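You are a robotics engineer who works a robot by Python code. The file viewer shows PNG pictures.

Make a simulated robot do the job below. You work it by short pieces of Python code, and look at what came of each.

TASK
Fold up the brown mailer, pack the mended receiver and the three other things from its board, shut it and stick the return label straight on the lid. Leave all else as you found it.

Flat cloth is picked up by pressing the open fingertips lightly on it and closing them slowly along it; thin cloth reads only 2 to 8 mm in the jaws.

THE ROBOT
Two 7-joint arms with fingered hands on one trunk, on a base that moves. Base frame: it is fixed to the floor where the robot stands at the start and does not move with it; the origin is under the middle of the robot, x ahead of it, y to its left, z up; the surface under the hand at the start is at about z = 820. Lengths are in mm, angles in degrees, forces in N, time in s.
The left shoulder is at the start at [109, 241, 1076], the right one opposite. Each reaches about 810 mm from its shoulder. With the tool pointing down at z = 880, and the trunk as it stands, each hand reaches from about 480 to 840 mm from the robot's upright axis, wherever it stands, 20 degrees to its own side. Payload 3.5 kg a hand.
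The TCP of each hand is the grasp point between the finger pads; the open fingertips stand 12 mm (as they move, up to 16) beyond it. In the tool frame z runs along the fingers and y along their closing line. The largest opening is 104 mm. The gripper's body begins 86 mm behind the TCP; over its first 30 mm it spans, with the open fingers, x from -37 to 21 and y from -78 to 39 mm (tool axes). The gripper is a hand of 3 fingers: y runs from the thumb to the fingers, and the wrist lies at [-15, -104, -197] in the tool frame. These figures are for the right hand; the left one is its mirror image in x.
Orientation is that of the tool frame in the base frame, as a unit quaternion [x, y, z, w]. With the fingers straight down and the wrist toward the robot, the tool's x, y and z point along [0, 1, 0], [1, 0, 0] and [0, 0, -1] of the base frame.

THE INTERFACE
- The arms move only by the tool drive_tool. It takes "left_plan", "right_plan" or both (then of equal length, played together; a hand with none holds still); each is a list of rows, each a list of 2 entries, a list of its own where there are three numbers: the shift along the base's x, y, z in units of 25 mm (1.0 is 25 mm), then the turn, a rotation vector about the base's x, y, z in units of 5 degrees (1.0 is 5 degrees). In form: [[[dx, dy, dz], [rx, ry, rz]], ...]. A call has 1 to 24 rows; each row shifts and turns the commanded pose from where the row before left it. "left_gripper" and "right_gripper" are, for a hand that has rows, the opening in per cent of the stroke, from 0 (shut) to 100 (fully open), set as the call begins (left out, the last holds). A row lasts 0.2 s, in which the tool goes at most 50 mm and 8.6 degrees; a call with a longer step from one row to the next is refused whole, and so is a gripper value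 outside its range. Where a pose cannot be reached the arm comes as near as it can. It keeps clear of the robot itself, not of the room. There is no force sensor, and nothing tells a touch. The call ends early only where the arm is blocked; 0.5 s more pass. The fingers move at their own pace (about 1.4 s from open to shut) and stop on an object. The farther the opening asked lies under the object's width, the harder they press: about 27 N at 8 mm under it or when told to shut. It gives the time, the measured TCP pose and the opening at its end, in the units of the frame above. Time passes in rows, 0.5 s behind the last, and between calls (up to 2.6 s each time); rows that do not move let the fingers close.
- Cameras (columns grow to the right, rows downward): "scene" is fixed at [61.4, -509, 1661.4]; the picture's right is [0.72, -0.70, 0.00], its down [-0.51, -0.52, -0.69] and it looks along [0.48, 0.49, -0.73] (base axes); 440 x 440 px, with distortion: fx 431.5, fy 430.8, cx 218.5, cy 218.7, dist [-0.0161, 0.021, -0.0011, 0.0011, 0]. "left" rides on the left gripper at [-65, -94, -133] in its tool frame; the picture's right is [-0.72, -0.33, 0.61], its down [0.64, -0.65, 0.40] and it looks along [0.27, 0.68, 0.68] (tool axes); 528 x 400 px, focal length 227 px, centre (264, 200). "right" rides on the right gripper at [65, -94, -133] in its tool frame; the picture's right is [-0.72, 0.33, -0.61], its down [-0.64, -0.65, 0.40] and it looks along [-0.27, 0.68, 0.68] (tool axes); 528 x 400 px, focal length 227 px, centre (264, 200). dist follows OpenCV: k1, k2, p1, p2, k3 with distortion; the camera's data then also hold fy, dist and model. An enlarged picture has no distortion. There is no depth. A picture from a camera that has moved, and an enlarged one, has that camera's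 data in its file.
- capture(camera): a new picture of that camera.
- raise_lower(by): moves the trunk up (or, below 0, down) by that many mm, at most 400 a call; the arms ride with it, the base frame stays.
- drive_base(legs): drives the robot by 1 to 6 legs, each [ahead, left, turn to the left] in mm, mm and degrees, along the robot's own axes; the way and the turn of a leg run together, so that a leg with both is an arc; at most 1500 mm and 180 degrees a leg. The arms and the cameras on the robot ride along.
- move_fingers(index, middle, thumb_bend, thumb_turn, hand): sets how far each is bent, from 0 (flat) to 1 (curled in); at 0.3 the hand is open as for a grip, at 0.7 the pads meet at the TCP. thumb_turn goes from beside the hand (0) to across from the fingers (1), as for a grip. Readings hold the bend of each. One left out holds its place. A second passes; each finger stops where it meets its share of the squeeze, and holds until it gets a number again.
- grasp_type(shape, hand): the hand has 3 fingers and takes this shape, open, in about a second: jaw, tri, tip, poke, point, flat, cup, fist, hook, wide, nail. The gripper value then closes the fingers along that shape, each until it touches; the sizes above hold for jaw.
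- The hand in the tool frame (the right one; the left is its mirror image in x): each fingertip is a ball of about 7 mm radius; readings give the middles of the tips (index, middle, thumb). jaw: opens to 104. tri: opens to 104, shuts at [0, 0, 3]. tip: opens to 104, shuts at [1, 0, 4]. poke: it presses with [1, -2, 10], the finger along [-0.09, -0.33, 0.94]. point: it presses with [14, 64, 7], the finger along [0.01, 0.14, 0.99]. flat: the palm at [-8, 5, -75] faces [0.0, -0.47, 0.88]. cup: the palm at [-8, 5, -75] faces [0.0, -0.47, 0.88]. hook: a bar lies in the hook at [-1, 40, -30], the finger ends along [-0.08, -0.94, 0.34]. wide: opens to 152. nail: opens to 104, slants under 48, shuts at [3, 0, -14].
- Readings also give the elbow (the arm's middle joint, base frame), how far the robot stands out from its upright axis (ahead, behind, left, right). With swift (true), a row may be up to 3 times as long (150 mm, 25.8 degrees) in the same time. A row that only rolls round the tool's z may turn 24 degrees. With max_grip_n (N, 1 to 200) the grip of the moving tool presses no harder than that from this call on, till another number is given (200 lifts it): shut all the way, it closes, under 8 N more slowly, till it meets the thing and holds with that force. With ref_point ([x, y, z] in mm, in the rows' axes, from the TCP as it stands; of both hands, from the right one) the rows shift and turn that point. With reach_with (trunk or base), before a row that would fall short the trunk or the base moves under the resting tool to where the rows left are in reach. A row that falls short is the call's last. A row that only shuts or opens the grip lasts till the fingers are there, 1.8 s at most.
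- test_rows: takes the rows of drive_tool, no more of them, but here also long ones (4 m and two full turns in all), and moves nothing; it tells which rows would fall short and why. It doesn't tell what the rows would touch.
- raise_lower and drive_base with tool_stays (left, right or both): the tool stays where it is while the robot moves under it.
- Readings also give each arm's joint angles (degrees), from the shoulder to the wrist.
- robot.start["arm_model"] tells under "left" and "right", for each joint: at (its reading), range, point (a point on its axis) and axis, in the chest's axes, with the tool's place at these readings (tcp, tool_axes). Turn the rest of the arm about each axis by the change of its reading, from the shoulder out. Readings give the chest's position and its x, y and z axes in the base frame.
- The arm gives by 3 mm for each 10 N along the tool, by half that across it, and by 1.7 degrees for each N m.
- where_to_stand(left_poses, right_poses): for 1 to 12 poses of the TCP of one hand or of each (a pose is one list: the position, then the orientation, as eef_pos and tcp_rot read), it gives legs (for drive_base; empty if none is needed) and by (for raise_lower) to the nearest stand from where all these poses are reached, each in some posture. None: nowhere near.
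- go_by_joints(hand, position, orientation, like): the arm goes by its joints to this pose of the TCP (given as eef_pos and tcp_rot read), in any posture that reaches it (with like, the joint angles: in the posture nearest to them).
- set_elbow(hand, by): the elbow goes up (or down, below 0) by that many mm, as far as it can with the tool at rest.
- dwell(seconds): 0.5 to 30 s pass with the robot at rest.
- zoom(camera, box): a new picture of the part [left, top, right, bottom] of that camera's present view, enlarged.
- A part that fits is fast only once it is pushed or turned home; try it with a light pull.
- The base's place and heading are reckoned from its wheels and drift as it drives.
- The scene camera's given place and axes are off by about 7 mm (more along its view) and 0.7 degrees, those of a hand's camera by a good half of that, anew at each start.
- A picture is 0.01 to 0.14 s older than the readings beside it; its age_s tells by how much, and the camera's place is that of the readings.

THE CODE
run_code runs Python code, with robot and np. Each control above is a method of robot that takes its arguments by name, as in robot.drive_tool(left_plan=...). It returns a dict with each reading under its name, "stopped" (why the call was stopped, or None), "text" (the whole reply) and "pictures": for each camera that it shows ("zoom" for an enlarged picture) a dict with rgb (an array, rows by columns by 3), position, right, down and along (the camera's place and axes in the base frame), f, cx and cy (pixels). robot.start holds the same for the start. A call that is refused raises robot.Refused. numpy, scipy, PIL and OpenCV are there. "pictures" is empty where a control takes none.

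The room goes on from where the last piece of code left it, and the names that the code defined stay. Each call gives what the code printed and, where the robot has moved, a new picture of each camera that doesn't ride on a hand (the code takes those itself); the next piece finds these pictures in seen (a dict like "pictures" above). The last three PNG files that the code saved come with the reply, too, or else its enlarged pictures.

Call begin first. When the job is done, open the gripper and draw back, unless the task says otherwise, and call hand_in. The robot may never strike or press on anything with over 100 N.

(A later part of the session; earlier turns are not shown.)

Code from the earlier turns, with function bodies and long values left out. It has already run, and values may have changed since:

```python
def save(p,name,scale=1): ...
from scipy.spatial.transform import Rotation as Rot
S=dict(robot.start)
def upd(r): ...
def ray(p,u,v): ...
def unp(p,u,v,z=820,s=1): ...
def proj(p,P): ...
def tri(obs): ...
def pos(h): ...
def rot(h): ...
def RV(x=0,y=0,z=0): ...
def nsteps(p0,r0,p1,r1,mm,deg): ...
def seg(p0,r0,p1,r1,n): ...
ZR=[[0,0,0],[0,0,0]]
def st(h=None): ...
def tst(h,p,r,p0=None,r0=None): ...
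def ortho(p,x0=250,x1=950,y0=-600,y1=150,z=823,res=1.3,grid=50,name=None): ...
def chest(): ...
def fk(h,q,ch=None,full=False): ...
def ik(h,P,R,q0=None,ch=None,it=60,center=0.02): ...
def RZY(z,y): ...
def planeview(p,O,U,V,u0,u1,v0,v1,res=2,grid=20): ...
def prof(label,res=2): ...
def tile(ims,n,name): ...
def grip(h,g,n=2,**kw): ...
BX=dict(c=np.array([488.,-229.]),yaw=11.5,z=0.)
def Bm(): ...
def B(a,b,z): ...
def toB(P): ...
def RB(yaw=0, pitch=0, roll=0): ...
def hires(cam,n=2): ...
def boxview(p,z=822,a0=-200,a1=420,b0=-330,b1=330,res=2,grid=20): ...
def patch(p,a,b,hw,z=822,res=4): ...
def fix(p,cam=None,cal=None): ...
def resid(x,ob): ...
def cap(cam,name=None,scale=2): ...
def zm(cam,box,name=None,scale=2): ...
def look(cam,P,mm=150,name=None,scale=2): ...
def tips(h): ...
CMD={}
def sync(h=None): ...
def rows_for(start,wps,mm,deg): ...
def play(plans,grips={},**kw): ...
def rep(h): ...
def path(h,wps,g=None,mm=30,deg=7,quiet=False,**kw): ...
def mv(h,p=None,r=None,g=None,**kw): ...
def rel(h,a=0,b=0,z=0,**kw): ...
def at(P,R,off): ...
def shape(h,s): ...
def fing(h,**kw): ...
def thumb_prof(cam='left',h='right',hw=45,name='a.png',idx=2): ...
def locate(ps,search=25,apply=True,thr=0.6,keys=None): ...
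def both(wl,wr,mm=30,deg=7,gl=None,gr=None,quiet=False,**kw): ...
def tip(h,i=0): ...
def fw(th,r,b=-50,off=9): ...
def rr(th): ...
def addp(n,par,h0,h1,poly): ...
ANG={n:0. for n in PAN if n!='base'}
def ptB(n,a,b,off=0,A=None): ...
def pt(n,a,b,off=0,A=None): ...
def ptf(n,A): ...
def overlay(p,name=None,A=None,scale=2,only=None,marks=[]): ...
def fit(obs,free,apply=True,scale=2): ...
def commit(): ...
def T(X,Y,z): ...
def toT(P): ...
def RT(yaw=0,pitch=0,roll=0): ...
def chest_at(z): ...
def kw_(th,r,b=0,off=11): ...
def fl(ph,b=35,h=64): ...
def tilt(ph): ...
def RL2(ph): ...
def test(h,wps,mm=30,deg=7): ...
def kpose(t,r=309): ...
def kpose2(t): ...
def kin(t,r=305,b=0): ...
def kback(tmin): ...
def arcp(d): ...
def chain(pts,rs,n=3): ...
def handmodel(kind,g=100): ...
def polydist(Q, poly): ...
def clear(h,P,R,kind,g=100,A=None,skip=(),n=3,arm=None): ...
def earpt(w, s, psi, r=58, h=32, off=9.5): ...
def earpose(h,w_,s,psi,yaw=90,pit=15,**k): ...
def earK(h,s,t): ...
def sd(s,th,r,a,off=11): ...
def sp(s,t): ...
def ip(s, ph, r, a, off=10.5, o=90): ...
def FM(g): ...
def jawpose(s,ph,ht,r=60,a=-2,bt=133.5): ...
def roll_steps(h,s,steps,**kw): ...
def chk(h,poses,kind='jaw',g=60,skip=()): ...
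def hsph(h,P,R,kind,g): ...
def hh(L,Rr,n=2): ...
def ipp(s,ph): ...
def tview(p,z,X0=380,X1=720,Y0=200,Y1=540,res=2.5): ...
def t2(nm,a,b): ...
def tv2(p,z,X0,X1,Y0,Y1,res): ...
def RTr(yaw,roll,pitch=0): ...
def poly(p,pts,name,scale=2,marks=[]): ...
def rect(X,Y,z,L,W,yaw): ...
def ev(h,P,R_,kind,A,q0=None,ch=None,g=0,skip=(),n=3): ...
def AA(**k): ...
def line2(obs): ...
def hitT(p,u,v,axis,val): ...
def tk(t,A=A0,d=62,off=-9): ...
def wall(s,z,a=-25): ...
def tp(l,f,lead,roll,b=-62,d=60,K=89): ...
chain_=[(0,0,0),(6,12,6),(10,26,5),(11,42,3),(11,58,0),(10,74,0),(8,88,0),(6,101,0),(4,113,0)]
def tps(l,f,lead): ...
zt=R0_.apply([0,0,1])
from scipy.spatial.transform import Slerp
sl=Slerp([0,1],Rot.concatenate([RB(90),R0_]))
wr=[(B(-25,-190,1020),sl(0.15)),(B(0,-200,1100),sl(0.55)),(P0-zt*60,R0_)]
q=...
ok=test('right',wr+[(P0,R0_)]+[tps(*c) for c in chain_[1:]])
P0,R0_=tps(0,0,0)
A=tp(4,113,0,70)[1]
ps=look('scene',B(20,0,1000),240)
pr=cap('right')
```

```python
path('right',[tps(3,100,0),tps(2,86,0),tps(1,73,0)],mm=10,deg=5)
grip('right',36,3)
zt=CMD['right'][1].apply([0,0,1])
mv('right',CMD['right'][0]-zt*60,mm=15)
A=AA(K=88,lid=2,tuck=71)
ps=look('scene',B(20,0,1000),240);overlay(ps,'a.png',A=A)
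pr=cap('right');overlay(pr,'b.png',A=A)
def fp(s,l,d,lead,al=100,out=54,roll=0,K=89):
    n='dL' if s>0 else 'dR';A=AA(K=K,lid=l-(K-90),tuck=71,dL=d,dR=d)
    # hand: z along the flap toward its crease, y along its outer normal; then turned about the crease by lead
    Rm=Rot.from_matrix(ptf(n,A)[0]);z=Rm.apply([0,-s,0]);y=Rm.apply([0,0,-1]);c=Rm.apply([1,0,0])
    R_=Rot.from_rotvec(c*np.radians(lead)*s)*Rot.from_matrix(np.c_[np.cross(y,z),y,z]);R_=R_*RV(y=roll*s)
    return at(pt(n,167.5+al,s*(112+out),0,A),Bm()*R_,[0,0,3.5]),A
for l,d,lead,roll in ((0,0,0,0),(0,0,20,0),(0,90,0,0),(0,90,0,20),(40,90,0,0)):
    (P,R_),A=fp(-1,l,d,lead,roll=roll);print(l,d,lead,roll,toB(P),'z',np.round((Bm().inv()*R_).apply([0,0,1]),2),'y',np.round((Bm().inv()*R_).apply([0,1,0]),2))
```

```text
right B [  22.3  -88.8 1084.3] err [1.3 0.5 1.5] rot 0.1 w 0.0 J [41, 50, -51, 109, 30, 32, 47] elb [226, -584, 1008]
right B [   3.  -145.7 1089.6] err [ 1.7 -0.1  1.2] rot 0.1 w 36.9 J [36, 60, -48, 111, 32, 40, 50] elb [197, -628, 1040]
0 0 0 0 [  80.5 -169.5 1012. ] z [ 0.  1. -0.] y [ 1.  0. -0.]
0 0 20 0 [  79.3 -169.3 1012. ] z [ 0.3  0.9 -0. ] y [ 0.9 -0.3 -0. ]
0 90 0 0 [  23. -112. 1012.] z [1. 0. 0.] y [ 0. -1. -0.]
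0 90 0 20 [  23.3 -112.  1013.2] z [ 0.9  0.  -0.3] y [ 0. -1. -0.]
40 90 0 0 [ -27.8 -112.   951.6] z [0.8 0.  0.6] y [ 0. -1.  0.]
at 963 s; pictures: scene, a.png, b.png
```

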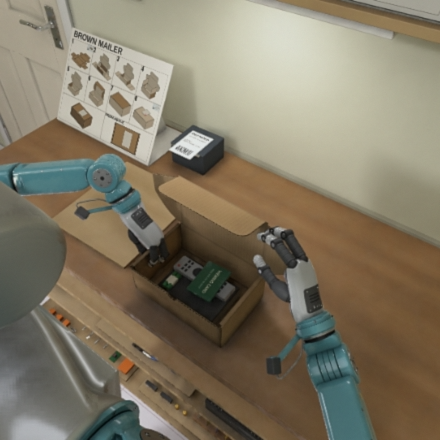

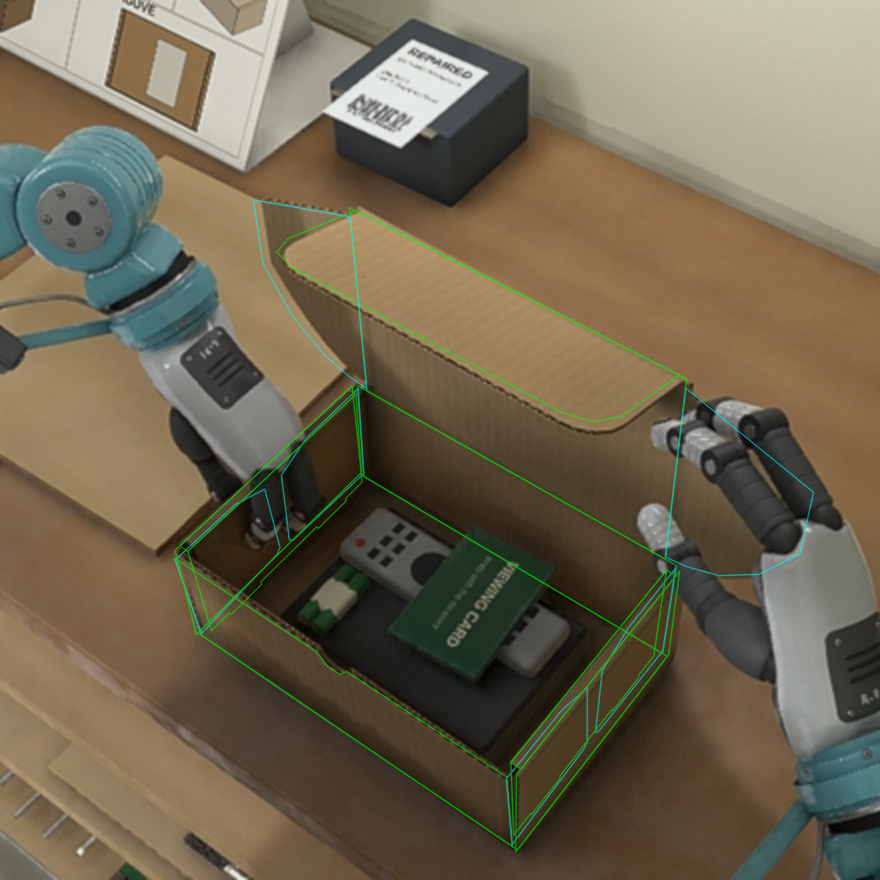

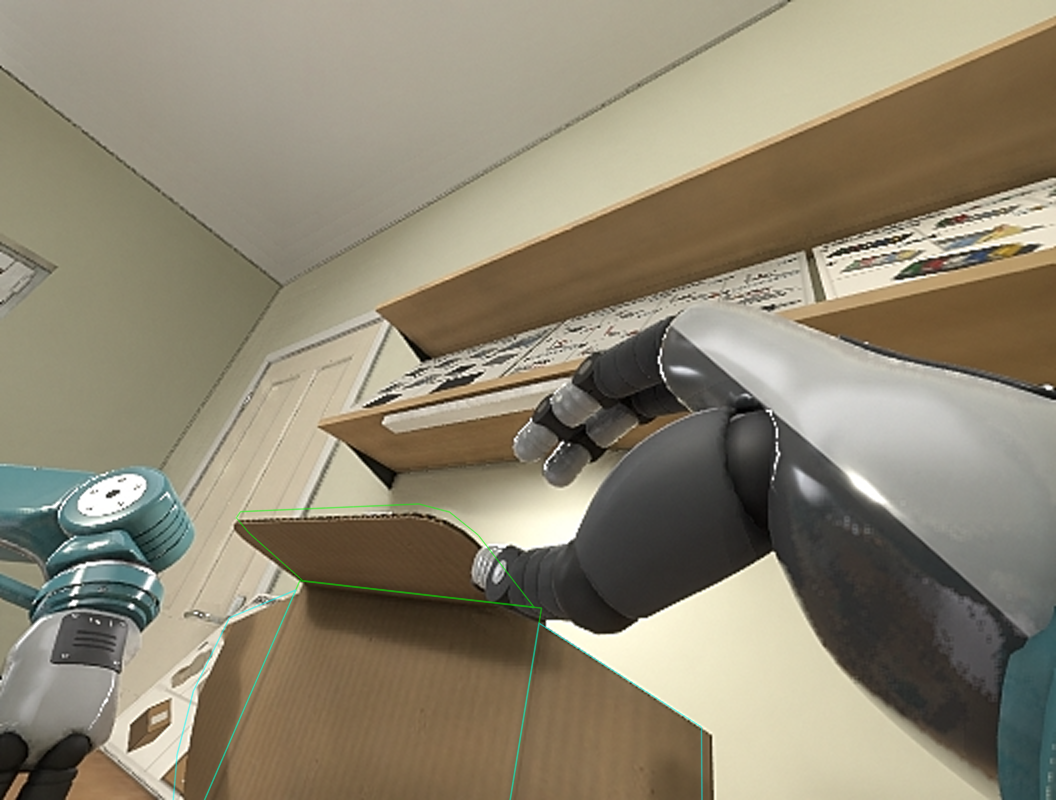

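```python
ANG.update(K=88,lid=2,tuck=76)
def fp(s,l,d,lead,roll,al=100,out=54,K=89):
    n='dL' if s>0 else 'dR';A=AA(K=K,lid=l-(K-90),dL=d,dR=d)
    Rm=Rot.from_matrix(ptf(n,A)[0]);z=Rm.apply([0,-s,0]);y=Rm.apply([0,0,-1]);c=Rm.apply([1,0,0])
    R_=Rot.from_matrix(np.c_[np.cross(y,z),y,z])*RV(y=roll*s)
    ax=R_.apply([1,0,0]);ax=ax*np.sign(ax@c)
    R_=Rot.from_rotvec(ax*np.radians(lead)*s)*R_
    return at(pt(n,167.5+al,s*(112+out),0,A),Bm()*R_,[0,0,3.5]),A
seq=[(0,0,12,10),(2,30,2,10),(3,60,-12,10),(3,96,-30,10),(20,95,-30,25),(32,95,-30,36),(40,95,-30,44),(46,95,-30,50)]
for al,out in ((100,54),(96,58)):
  qs={'left':[60,45,-45,110,60,-20,0],'right':[45,50,-35,115,70,-20,40]}
  for c in seq:
    o={}
    for h,s in (('left',1),('right',-1)):
        (P,R_),A=fp(s,*c,al=al,out=out);o[h]=(P,R_,'jaw',2);qs[h],st=ev(h,P,R_,'jaw',A,qs[h],g=2,skip=('dL' if s>0 else 'dR',),n=4)
        if h=='right' or al==100: print(h[0],c,np.round(qs[h]).astype(int).tolist(),st)
    print('     ',hh(o['left'],o['right'],1),np.round((Bm().inv()*R_).apply([0,0,1]),2))
```

```text
l (0, 0, 12, 10) [22, 48, -18, 112, 81, -22, 53] e 0 m 32 elb [29, 313, 982] | thumb-lid 46 index-lid 47 middle-lid 49 index-tuck 69
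r (0, 0, 12, 10) [29, 53, -30, 111, 81, -16, 58] e 0 m 33 elb [192, -605, 1004] | thumb-lid 46 index-lid 47 middle-lid 49 index-tuck 69
      Lthumb-Rthumb 317 [ 0.2  1.  -0.2]
l (2, 30, 2, 10) [4, 22, -4, 132, 25, -38, 84] e 0 m 12 elb [-20, 198, 896] | arm-table 24 index-lid 46 middle-lid 48 thumb-lid 48
r (2, 30, 2, 10) [6, 24, -7, 131, 22, -38, 88] e 0 m 13 elb [102, -505, 899] | arm-table 26 index-lid 46 middle-lid 48 thumb-lid 48
      Lthumb-Rthumb 296 [ 0.5  0.8 -0.2]
l (3, 60, -12, 10) [-3, 2, -11, 139, -11, -44, 94] e 0 m 5 elb [-45, 86, 876] | arm-table 3 index-lid 45 middle-lid 47 thumb-lid 51
r (3, 60, -12, 10) [-2, 3, -14, 138, -12, -44, 96] e 0 m 6 elb [40, -403, 875] | arm-table 3 index-lid 45 middle-lid 47 thumb-lid 51
      Lthumb-Rthumb 251 [ 0.7  0.7 -0.1]
l (3, 96, -30, 10) [-2, -6, -32, 134, -59, -55, 125] e 0 m 10 elb [-34, 36, 879] | arm-table 6 index-lid 43 middle-lid 45 thumb-lid 52
r (3, 96, -30, 10) [-1, -6, -33, 132, -59, -55, 125] e 0 m 12 elb [32, -348, 879] | arm-table 6 index-lid 43 middle-lid 45 thumb-lid 52
      Lwrist-Rwrist 82 [ 0.9  0.4 -0.1]
l (20, 95, -30, 25) [-9, -1, -33, 134, -65, -50, 136] e 0 m 10 elb [-74, 54, 882] | arm-table 10 index-lid 42 thumb-tuck 46 middle-lid 48
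r (20, 95, -30, 25) [-8, -1, -34, 133, -65, -50, 136] e 0 m 11 elb [1, -377, 881] | arm-table 9 index-lid 42 thumb-tuck 46 middle-lid 48
      Lwrist-Rwrist 94 [ 0.9  0.4 -0.1]
l (32, 95, -30, 36) [-14, 0, -32, 132, -71, -45, 144] e 0 m 12 elb [-98, 55, 889] | arm-table 16 thumb-tuck 34 middle-sL 35 middle-oL 36
r (32, 95, -30, 36) [-13, 0, -34, 131, -71, -45, 144] e 0 m 13 elb [-22, -386, 887] | arm-table 14 thumb-tuck 34 middle-sR 35 middle-oR 36
      Lwrist-Rwrist 98 [ 0.9  0.4 -0. ]
l (40, 95, -30, 44) [-16, 0, -31, 131, -74, -42, 149] e 0 m 13 elb [-111, 54, 893] | middle-sL 20 arm-table 21 middle-oL 22 middle-iL 23
r (40, 95, -30, 44) [-15, 0, -33, 130, -74, -43, 148] e 0 m 14 elb [-35, -390, 891] | arm-table 18 middle-sR 20 middle-oR 22 middle-iR 23
      Lwrist-Rwrist 101 [ 0.9  0.4 -0. ]
l (46, 95, -30, 50) [-18, 0, -31, 129, -76, -40, 153] e 0 m 15 elb [-118, 55, 896] | middle-sL 9 middle-oL 11 middle-iL 12 middle-eFL 14
r (46, 95, -30, 50) [-17, 0, -32, 128, -76, -41, 152] e 0 m 16 elb [-42, -392, 893] | middle-sR 9 middle-oR 11 middle-iR 12 middle-eFR 14
      Lwrist-Rwrist 104 [ 0.9  0.5 -0. ]
r (0, 0, 12, 10) [29, 54, -30, 110, 85, -15, 54] e 0 m 34 elb [191, -608, 1007] | thumb-lid 50 index-lid 51 middle-lid 53 index-tuck 75
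      Lthumb-Rthumb 325 [ 0.2  1.  -0.2]
r (2, 30, 2, 10) [5, 24, -7, 130, 23, -37, 87] e 0 m 14 elb [97, -507, 899] | arm-table 27 index-lid 50 thumb-lid 52 middle-lid 52
      Lthumb-Rthumb 303 [ 0.5  0.8 -0.2]
r (3, 60, -12, 10) [-3, 3, -13, 138, -12, -43, 95] e 0 m 6 elb [33, -403, 876] | arm-table 3 index-lid 49 middle-lid 51 thumb-lid 55
      Lthumb-Rthumb 255 [ 0.7  0.7 -0.1]
r (3, 96, -30, 10) [-3, -6, -33, 132, -60, -54, 126] e 0 m 12 elb [25, -349, 879] | arm-table 7 index-lid 47 middle-lid 49 thumb-lid 56
      Lwrist-Rwrist 81 [ 0.9  0.4 -0.1]
r (20, 95, -30, 25) [-9, -1, -34, 132, -66, -49, 137] e 0 m 12 elb [-4, -378, 882] | arm-table 10 index-lid 46 middle-sR 49 middle-oR 51
      Lwrist-Rwrist 93 [ 0.9  0.4 -0.1]
r (32, 95, -30, 36) [-13, 0, -34, 130, -72, -45, 145] e 0 m 14 elb [-25, -387, 888] | arm-table 15 middle-sR 29 middle-oR 31 middle-iR 32
      Lwrist-Rwrist 97 [ 0.9  0.4 -0. ]
r (40, 95, -30, 44) [-15, 0, -33, 129, -75, -42, 150] e 0 m 15 elb [-36, -391, 891] | middle-sR 15 middle-oR 16 middle-iR 17 arm-table 19
      Lwrist-Rwrist 100 [ 0.9  0.4 -0. ]
r (46, 95, -30, 50) [-17, 0, -32, 127, -77, -40, 154] e 0 m 17 elb [-41, -393, 893] | middle-sR 4 middle-oR 5 middle-iR 6 middle-eFR 8
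      Lwrist-Rwrist 103 [ 0.9  0.5 -0. ]
at 963 s; pictures: none, as the robot has not moved
```

```python
grip('left',32,3)
mv('left',*wall(1,960),mm=20,quiet=True)
mv('right',CMD['right'][0]+Bm().apply([-20,-50,0]),quiet=True)
r=upd(robot.raise_lower(by=65,tool_stays='both'));print(r['stopped'],S['chest position']);sync('left');sync('right')
def pre(s,back=60):
    (P,R_),A=fp(s,0,0,12,10);return (P-R_.apply([0,0,back]),R_)
Pl,Rl=pre(1,70);Pr,Rr=pre(-1,70)
sl=Slerp([0,1],Rot.concatenate([CMD['left'][1],Rl]))
wl=[(B(-20,190,1000),sl(0.2)),(B(10,250,1030),sl(0.65)),(Pl,Rl)]
sr=Slerp([0,1],Rot.concatenate([CMD['right'][1],Rr]))
wr=[(B(10,-250,1050),sr(0.6)),(Pr,Rr)]
for h,w in (('left',wl),('right',wr)):
    q=None
    for P,R_ in w: q,s=ev(h,P,R_,'jaw',ANG,q,g=36);print(h,np.round(q).astype(int).tolist(),s)
okl=test('left',wl+[fp(1,*c)[0] for c in seq]);okr=test('right',wr+[fp(-1,*c)[0] for c in seq])
if okl and okr:
    path('left',wl,g=36);path('right',wr,g=36)
    pl=cap('left');pr=cap('right');overlay(pl,'a.png',marks=[fp(1,0,0,0,0)[0][0]]);overlay(pr,'b.png',marks=[fp(-1,0,0,0,0)[0][0]])
```

```text
None [-9.9, -159.0, 1245.4]
left [55, 56, -50, 98, 111, -67, -42] e 0 m 46 elb [87, 342, 1137] | middle-tuck 55 middle-dL 61 index-tuck 62
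left [24, 57, -17, 91, 128, -56, -23] e 0 m 36 elb [12, 340, 1090] | middle-dL 61 index-dL 63 thumb-dL 110
left [12, 46, -10, 98, 115, -29, 14] e 0 m 46 elb [-10, 302, 1036] | index-dL 40 middle-dL 42 thumb-dL 50
right [31, 71, -57, 101, 42, 38, 80] e 0 m 43 elb [154, -658, 1143] | middle-dR 72 index-dR 79 thumb-dR 101
right [54, 68, -76, 97, 38, 19, 113] e 0 m 47 elb [196, -642, 1155] | index-dR 40 middle-dR 42 thumb-dR 50
every row is in reach
every row is in reach
left B [  64.2  237.7 1025.4] err [-1.1  0.9  0.9] rot 0.2 w 36.5 J [17, 57, -24, 98, 139, -20, -2] elb [-6, 332, 1076]
right B [  65.4 -237.6 1023.9] err [ 0.2 -0.8 -0.6] rot 0.3 w 36.9 J [51, 68, -73, 97, 34, 18, 115] elb [196, -641, 1153]
at 976 s; pictures: scene, a.png, b.png
```

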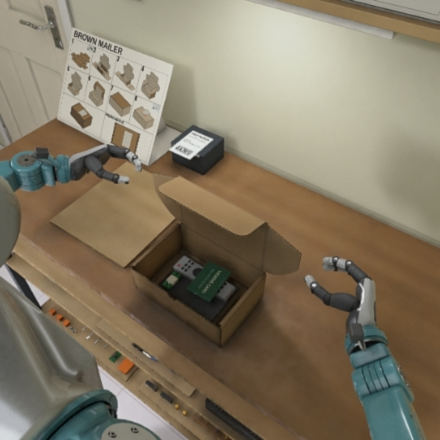

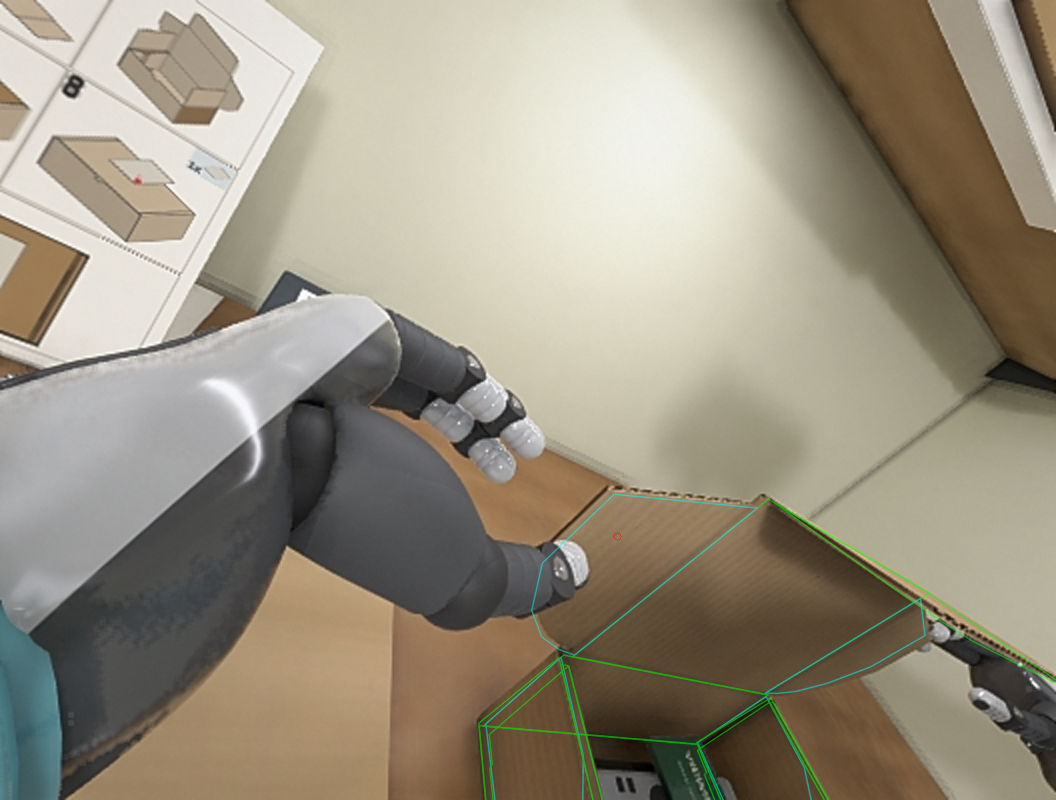

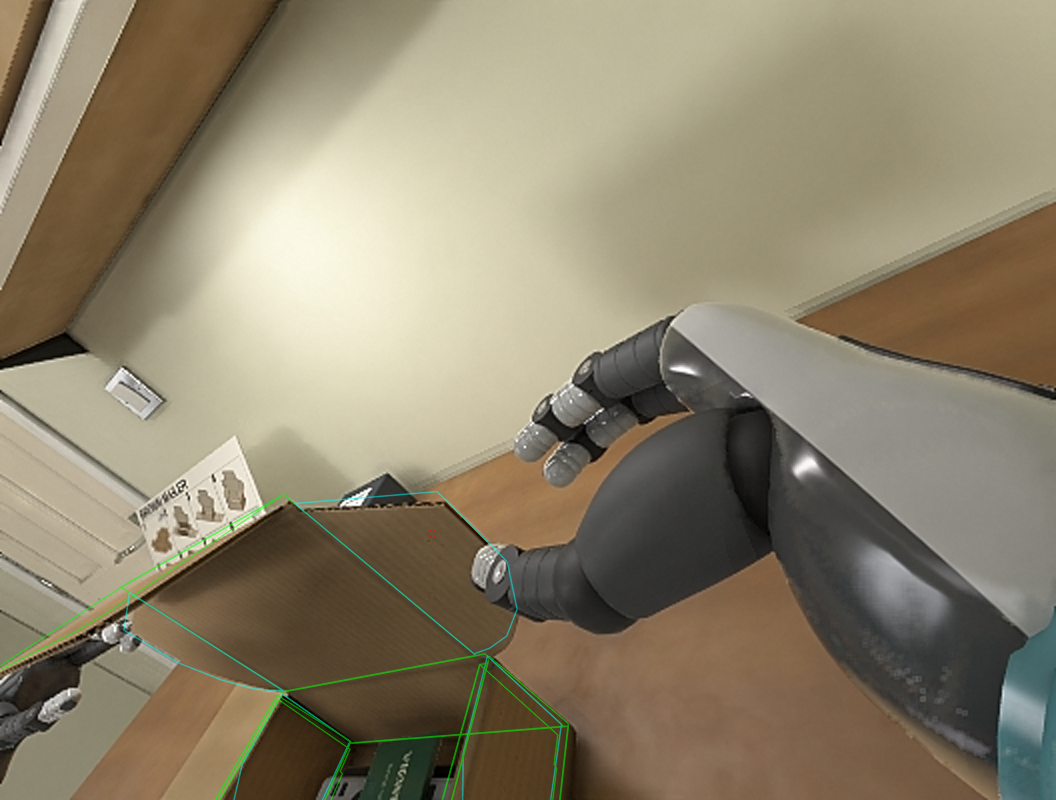

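```python
both([fp(1,0,0,8,10)[0]],[fp(-1,0,0,8,10)[0]],mm=12)
upd(robot.drive_tool(left_plan=[ZR]*5,right_plan=[ZR]*5,left_gripper=0,right_gripper=0,max_grip_n=12));print(S['left_grip_width'],S['right_grip_width'],toB(tips('left')),toB(tips('right')))
sq=[(1,10,10,10),(2,20,6,10),(2,30,2,10),(3,40,-3,10),(3,50,-7,10),(3,60,-12,10)]
both([fp(1,*c)[0] for c in sq],[fp(-1,*c)[0] for c in sq],mm=7,deg=4)
A=fp(1,*sq[-1])[1]
pl=cap('left');pr=cap('right');overlay(pl,'a.png',A=A);overlay(pr,'b.png',A=A)
ps=look('scene',B(20,0,980),240);overlay(ps,'c.png',A=A)
```

```text
left B [  80.6  167.9 1012.6] err [ 0.6 -1.5  0. ] rot 0.2 w 36.5 J [28, 51, -37, 96, 132, -17, 4] elb [36, 319, 1063]
right B [  79.8 -167.6 1012.1] err [-0.3  1.8 -0.5] rot 0.4 w 36.9 J [54, 58, -74, 95, 33, 13, 114] elb [222, -608, 1122]
0.3 0.2 [[  85.4  164.7 1018.1]
 [  87.2  167.1 1002.1]
 [  72.7  164.9 1011.7]] [[  82.8 -162.5 1019.2]
 [  85.1 -167.7 1001. ]
 [  71.3 -163.3 1011.3]]
left B [  25.4  143.8 1009.7] err [-0.6  2.5 -0.2] rot 0.4 w 0.3 J [22, 47, -57, 127, 136, 60, -11] elb [18, 294, 1031]
right B [  24.3 -145.3 1009.5] err [-1.7 -4.  -0.4] rot 0.8 w 0.2 J [-8, -2, -9, 126, -9, -29, 89] elb [4, -385, 945]
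at 984 s; pictures: scene, a.png, b.png, c.png
```

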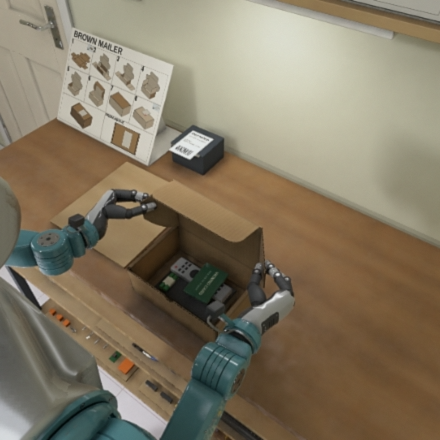

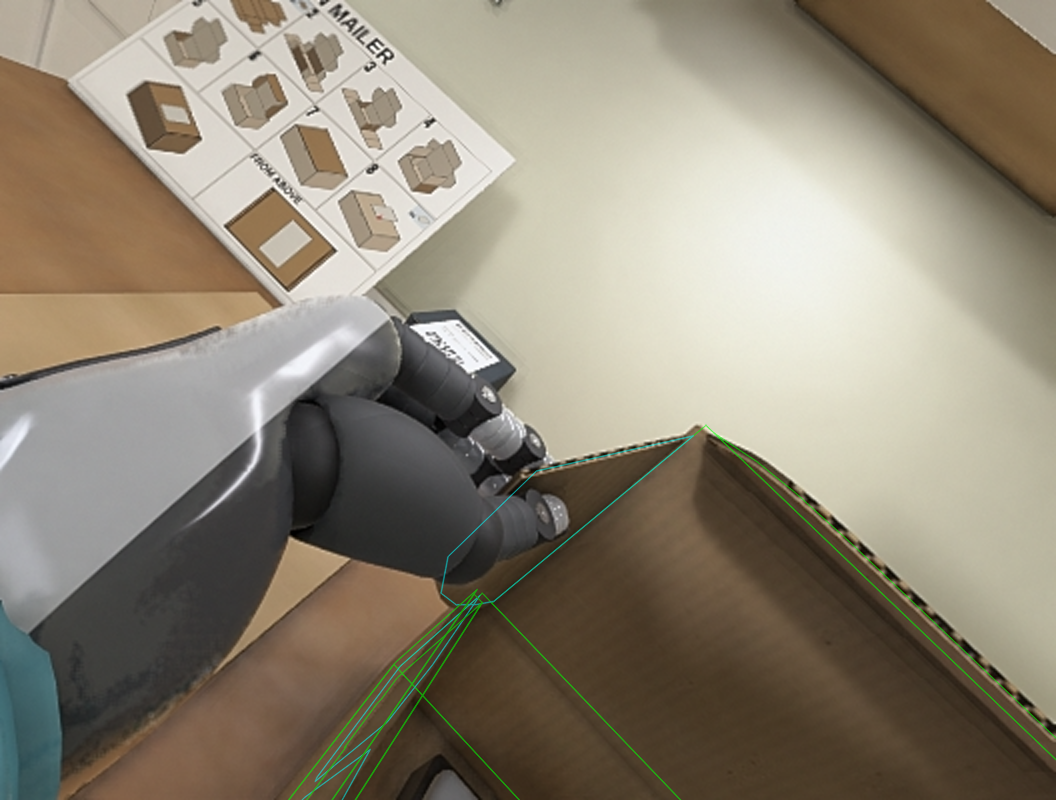

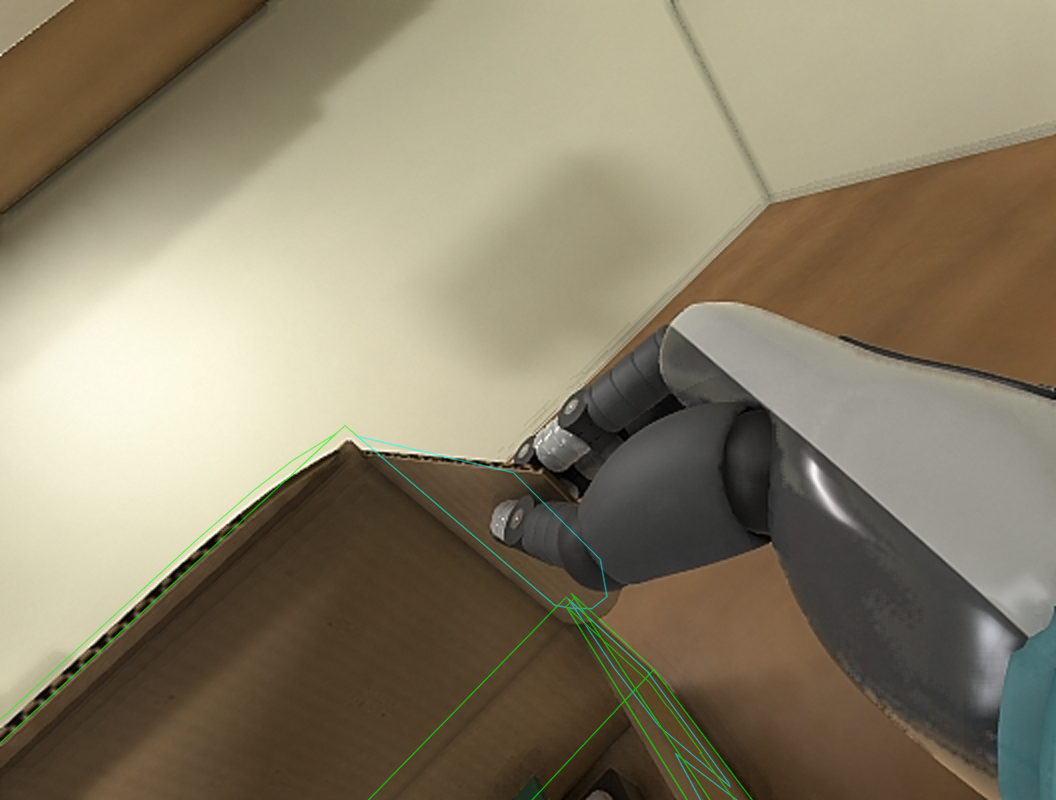

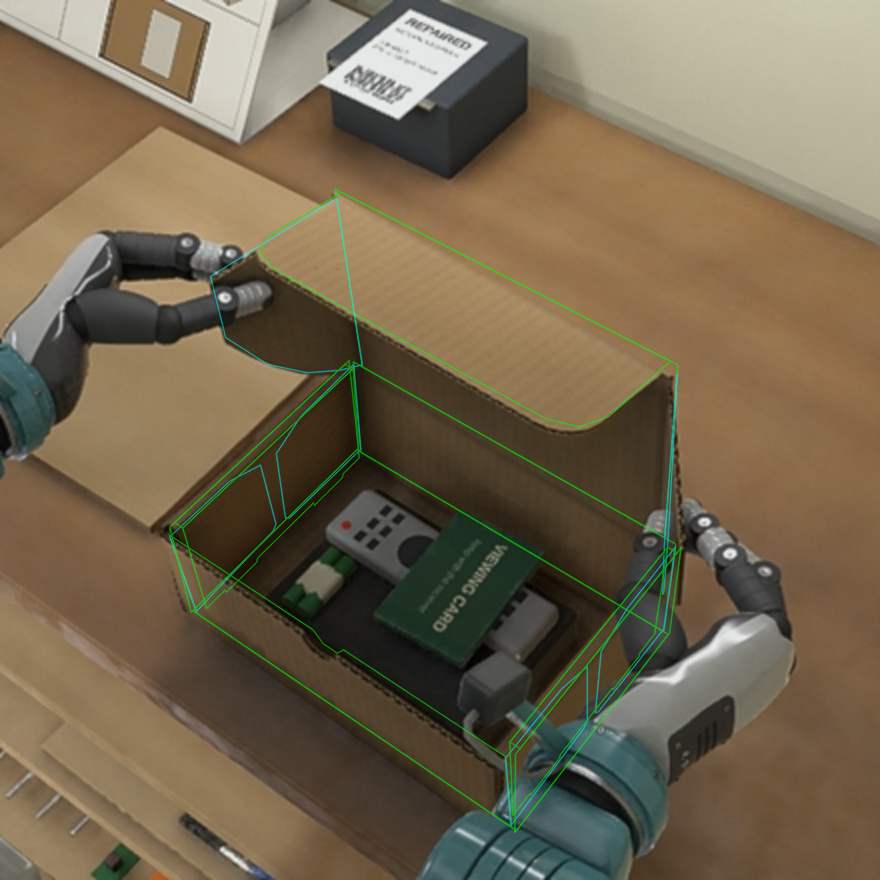

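```python
sq=[(3,70,-17,10),(3,80,-22,10),(3,89,-27,10),(3,97,-30,10)]
sq2=[(12,96,-30,18),(20,96,-30,25),(32,96,-30,36),(40,95,-30,44),(45,95,-30,49)]
okl=test('left',[fp(1,*c)[0] for c in sq+sq2]);okr=test('right',[fp(-1,*c)[0] for c in sq+sq2])
if okl and okr:
    both([fp(1,*c)[0] for c in sq],[fp(-1,*c)[0] for c in sq],mm=7,deg=4)
    A=fp(1,*sq[-1])[1]
    pl=cap('left');pr=cap('right');overlay(pl,'a.png',A=A);overlay(pr,'b.png',A=A)
    ps=look('scene',B(0,0,950),220);overlay(ps,'c.png',A=A)
```

```text
every row is in reach
every row is in reach
left B [  17.   112.4 1009.6] err [-1.6  5.6  0.2] rot 1.7 w 1.3 J [20, 24, -59, 121, 124, 85, -18] elb [40, 192, 969]
right B [  16.5 -114.2 1010.8] err [-2.  -7.4  1.4] rot 1.6 w 0.2 J [5, 10, -42, 120, -63, -66, 150] elb [72, -422, 942]
at 987 s; pictures: scene, a.png, b.png, c.png
```

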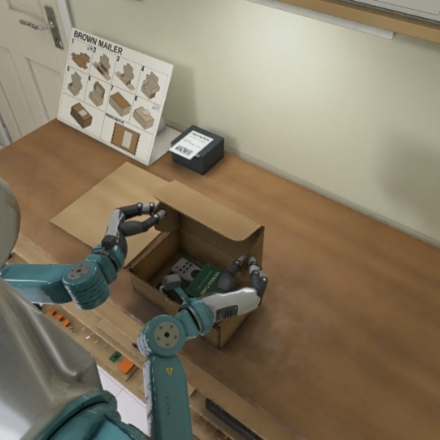

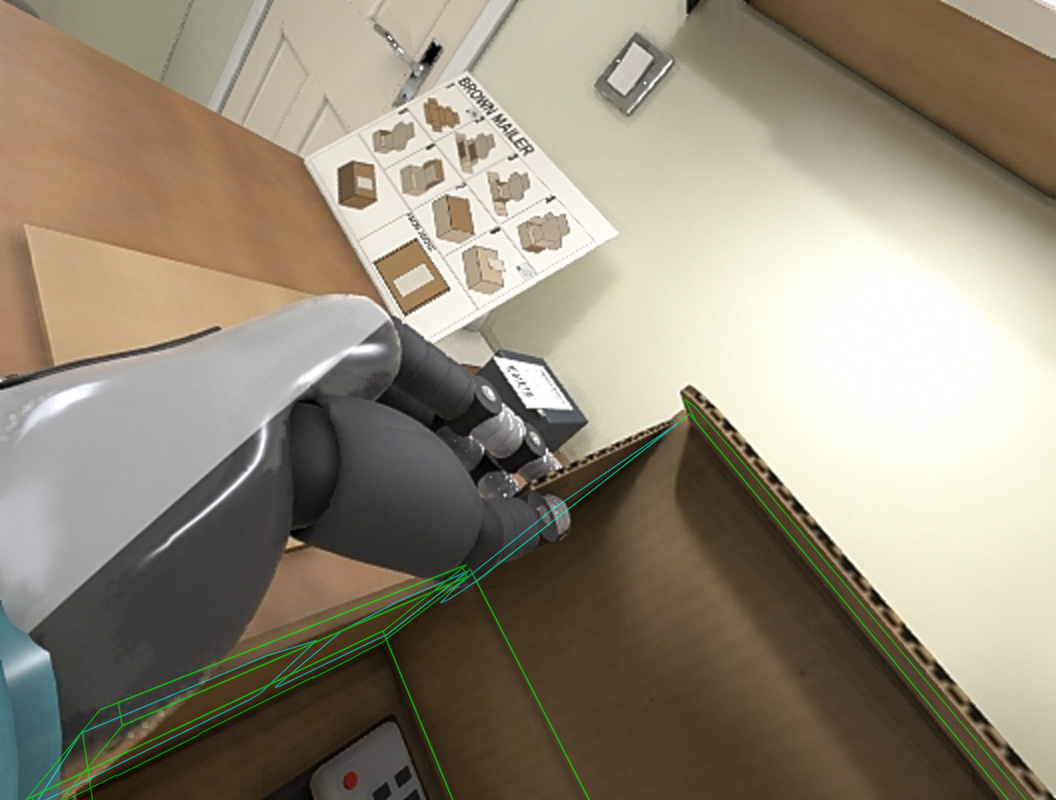

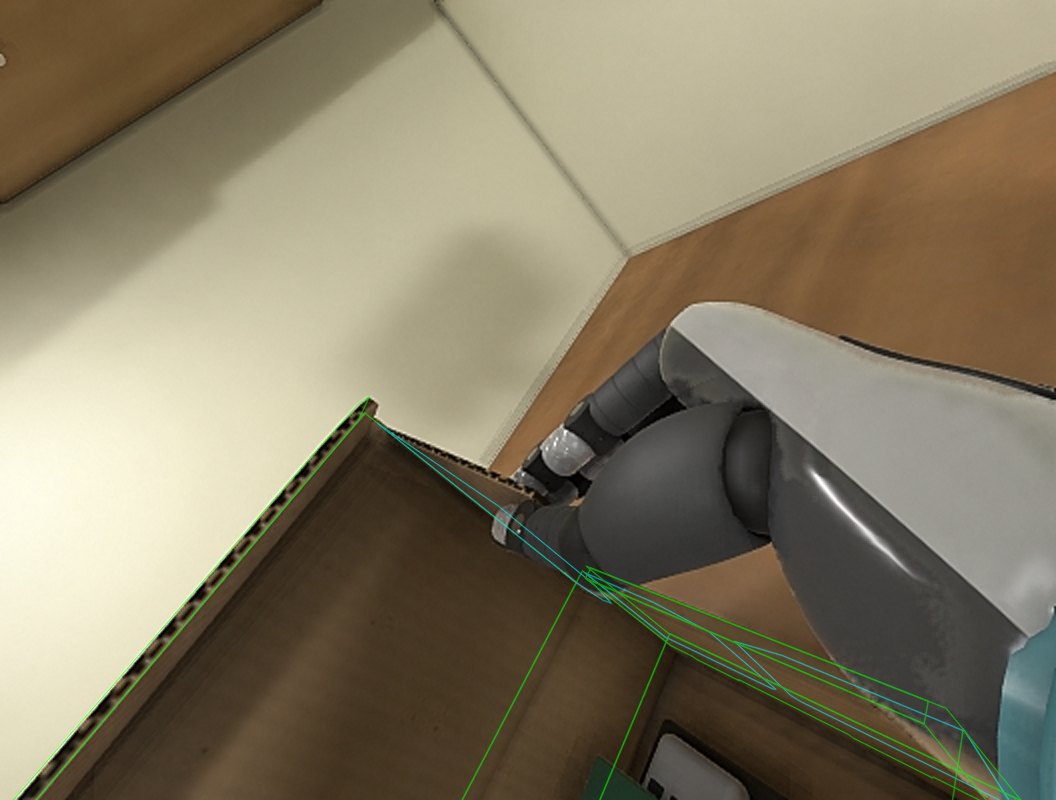

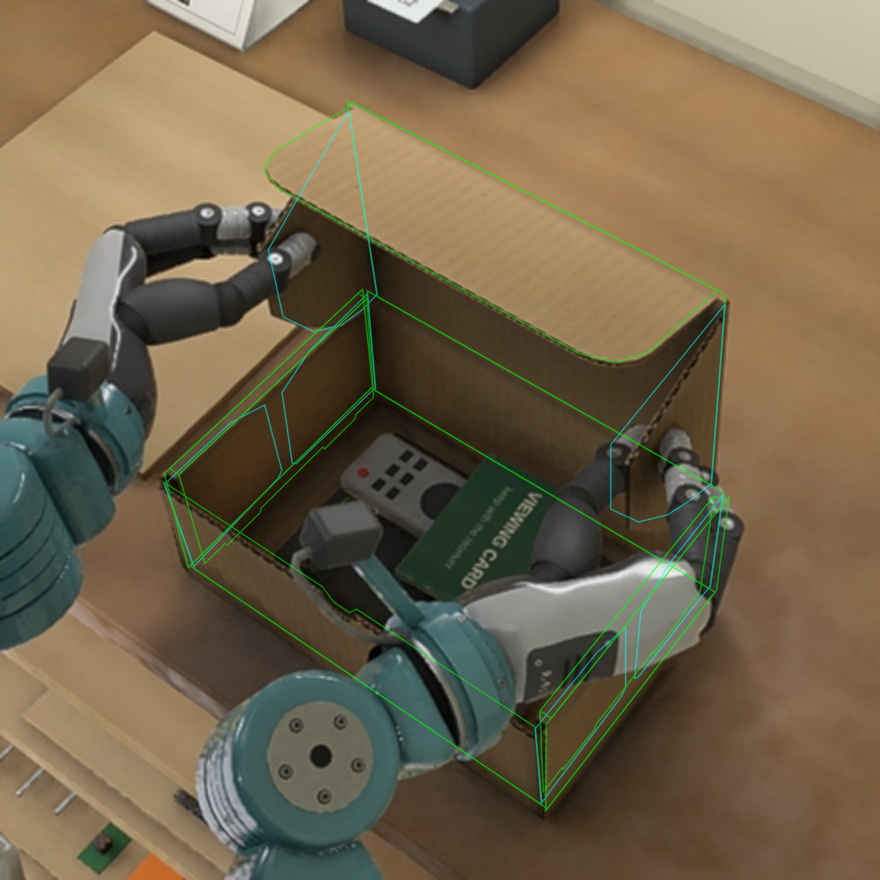

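```python
BX['c']=B(-3,0,0)[:2]
cL=(3,104,-37,10);cR=(3,106,-39,10)
both([fp(1,*cL)[0]],[fp(-1,*cR)[0]],mm=3,deg=2)
A=fp(1,3,95,0,0)[1]
print(toB(tips('left')),toB(tips('right')))
pl=zm('left',[180,170,400,336]);pr=zm('right',[128,170,348,336]);overlay(pl,'a.png',A=A);overlay(pr,'b.png',A=A)
ps=look('scene',B(30,0,960),170);overlay(ps,'c.png',A=A)
```

```text
left B [  17.5  106.9 1010.1] err [-2.3  6.6  0.7] rot 1.9 w 0.0 J [20, 22, -59, 121, 123, 85, -18] elb [41, 187, 968]
right B [  18.4 -107.1 1009.5] err [-1.9 -8.6  0.1] rot 2.2 w 0.8 J [5, 8, -43, 119, -65, -66, 152] elb [71, -415, 940]
[[  26.   112.5 1014.6]
 [  24.1  113.4  996.9]
 [  17.1   97.9 1010.7]] [[  26.1 -111.9 1011. ]
 [  23.6 -114.4  997.7]
 [  17.3  -97.1 1008.9]]
at 988 s; pictures: scene, a.png, b.png, c.png
```

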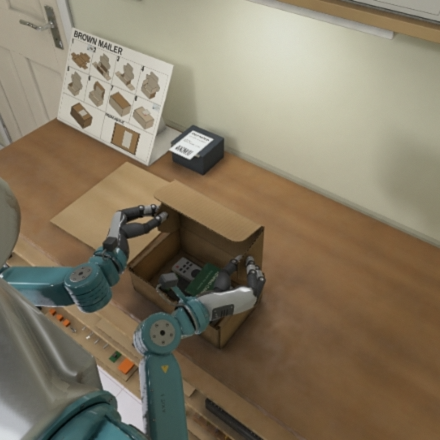

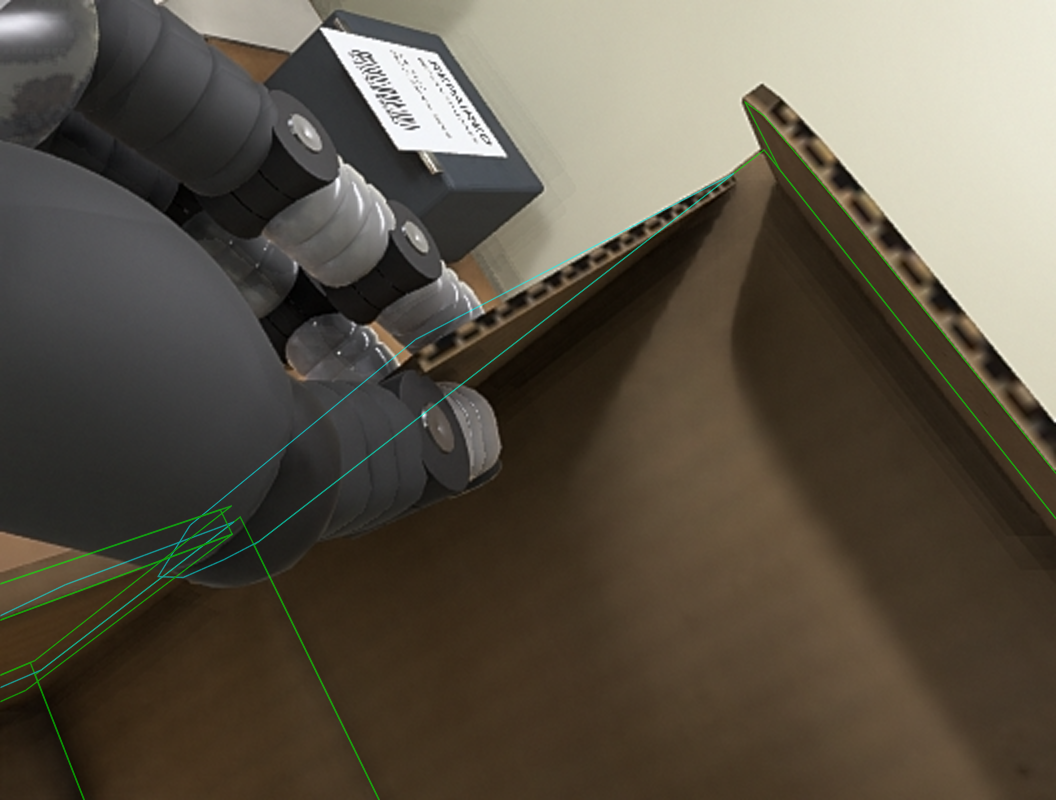

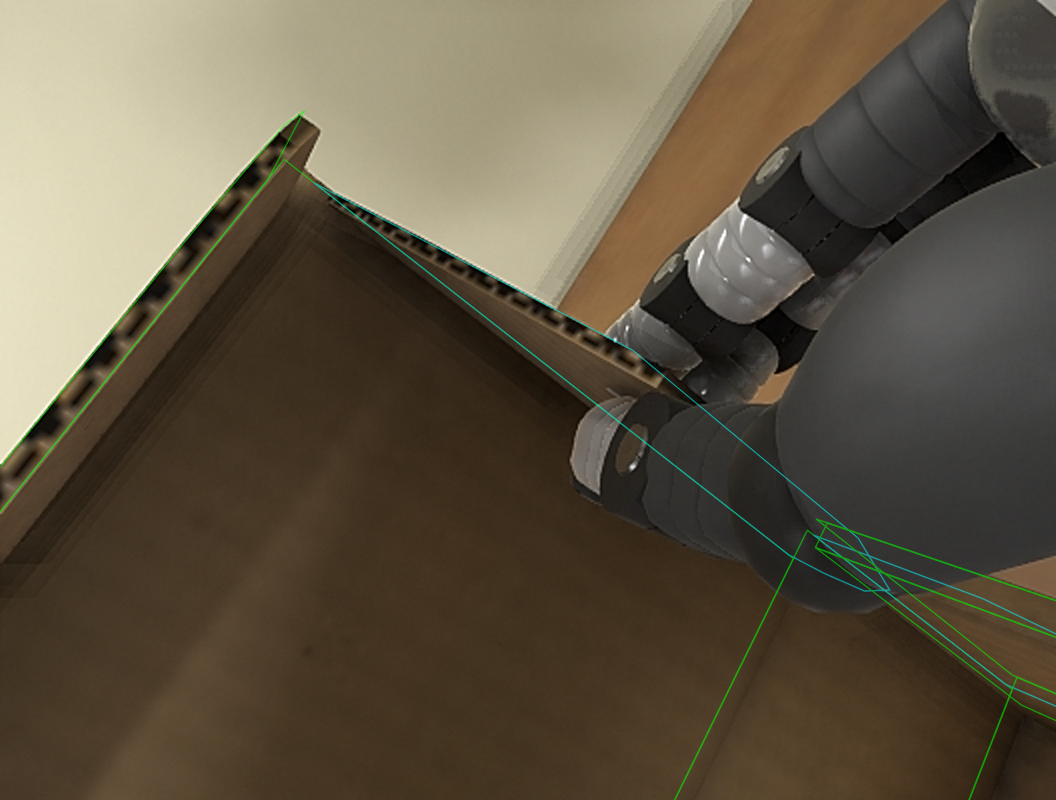

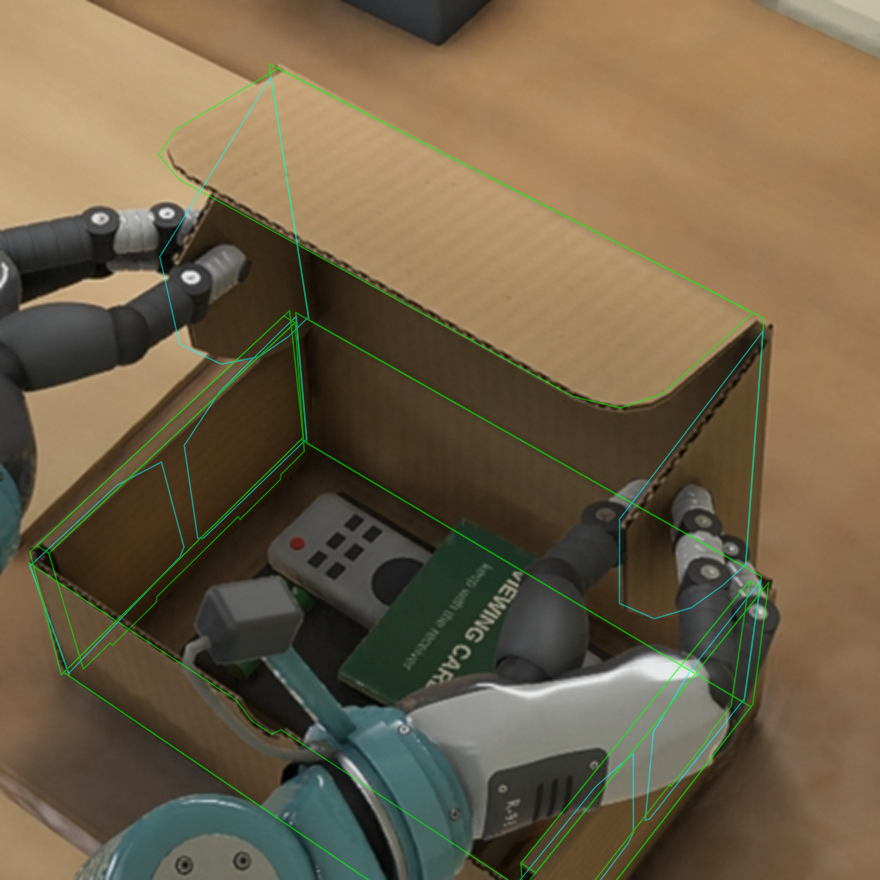

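```python
def fl(l): return fp(1,l,104,-37,10+(l-3)*0.9)[0],fp(-1,l,106,-39,10+(l-3)*0.9)[0]
ls=[9,15,21,27]
okl=test('left',[fl(l)[0] for l in ls+[35,44]]);okr=test('right',[fl(l)[1] for l in ls+[35,44]])
if okl and okr:
    both([fl(l)[0] for l in ls],[fl(l)[1] for l in ls],mm=5,deg=3)
    A=fp(1,27,96,0,0)[1]
    pl=cap('left');pr=cap('right');overlay(pl,'a.png',A=A);overlay(pr,'b.png',A=A)
    ps=look('scene',B(20,0,950),170);overlay(ps,'c.png',A=A)
```

```text
every row is in reach
right hand would fall short: row 6 (row 6: joint 7 at its end (1 is at the shoulder); short by 14.0 mm and 2.0 degrees; another posture of the arm reaches the last pose; with reach_with the robot looks for a place from which the rows are in reach)
at 988 s; pictures: scene
```

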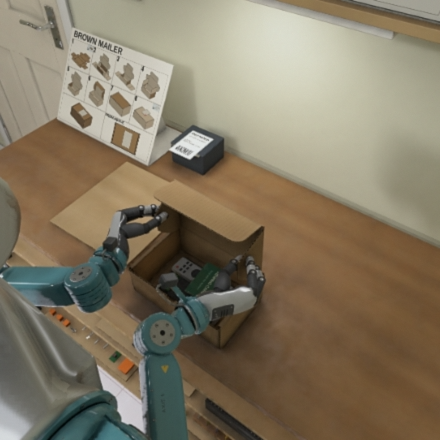

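```python
for f,dl in ((0.9,-6),(0.7,0),(1.1,0),(0.7,-6),(0.55,-4)):
    w=[fp(-1,l,106,-39+dl*l/44,10+(l-3)*f)[0] for l in ls+[35,44]]
    print(f,dl,end=' ');test('right',w)
    A=fp(-1,44,96,0,0)[1];print('    ',clear('right',w[-1][0]+Bm().apply([0,-8,0]),w[-1][1],'jaw',2,A=A,skip=('dR',),n=4))
```

```text
0.9 -6 right hand would fall short: row 6 (row 6: joint 7 at its end (1 is at the shoulder); short by 13.0 mm and 3.0 degrees; the last pose is in reach with the trunk moved by -50.0 mm; with reach_with the robot looks for a place from which the rows are in reach)
     middle-sR 11 middle-oR 12 middle-iR 14 middle-eFR 16
0.7 0 right hand would fall short: row 5, 6 (row 5: joint 7 at its end (1 is at the shoulder); short by 15.0 mm and 3.0 degrees; another posture of the arm reaches the last pose; with reach_with the robot looks for a place from which the rows are in reach)
     middle-sR 11 middle-oR 12 middle-iR 15 middle-eFR 16
1.1 0 every row is in reach
     middle-sR 11 thumb-tuck 12 middle-oR 12 middle-iR 14
0.7 -6 right hand would fall short: row 5, 6 (row 5: joint 7 at its end (1 is at the shoulder); short by 15.0 mm and 3.0 degrees; another posture of the arm reaches the last pose; with reach_with the robot looks for a place from which the rows are in reach)
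     middle-sR 11 middle-oR 12 middle-iR 15 middle-eFR 17
0.55 -4 right hand would fall short: row 4, 5, 6 (row 4: joint 7 at its end (1 is at the shoulder); short by 10.0 mm and 3.0 degrees; another posture of the arm reaches the last pose; with reach_with the robot looks for a place from which the rows are in reach)
     thumb-F 11 wrist-table 11 middle-sR 12 middle-oR 13
at 988 s; pictures: scene
```

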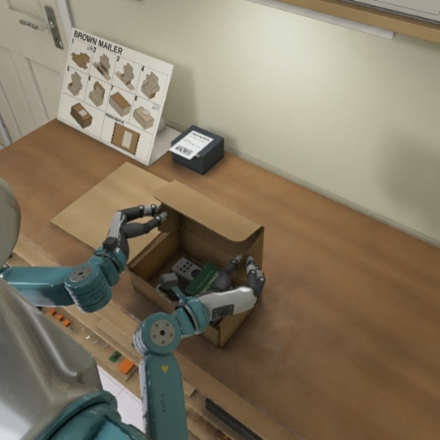

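```python
def fl(l): return fp(1,l,104,-37,10+(l-3)*1.08)[0],fp(-1,l,106,-39,10+(l-3)*1.08)[0]
okl=test('left',[fl(l)[0] for l in ls+[35,43]]);okr=test('right',[fl(l)[1] for l in ls+[35,43]])
if okl and okr:
    both([fl(l)[0] for l in ls],[fl(l)[1] for l in ls],mm=5,deg=3)
    A=fp(1,27,96,0,0)[1]
    pl=cap('left');pr=cap('right');overlay(pl,'a.png',A=A);overlay(pr,'b.png',A=A)
    ps=look('scene',B(20,0,950),170);overlay(ps,'c.png',A=A)
```

```text
every row is in reach
every row is in reach
left B [-14.7 105.1 979.3] err [0.  4.6 1.8] rot 2.1 w 0.7 J [13, 25, -61, 121, 119, 83, -8] elb [6, 192, 961]
right B [ -13.6 -106.6  981.3] err [ 0.7 -8.   3.6] rot 2.4 w 1.2 J [-2, 10, -44, 120, -68, -62, 163] elb [28, -435, 943]
at 991 s; pictures: scene, a.png, b.png, c.png
```

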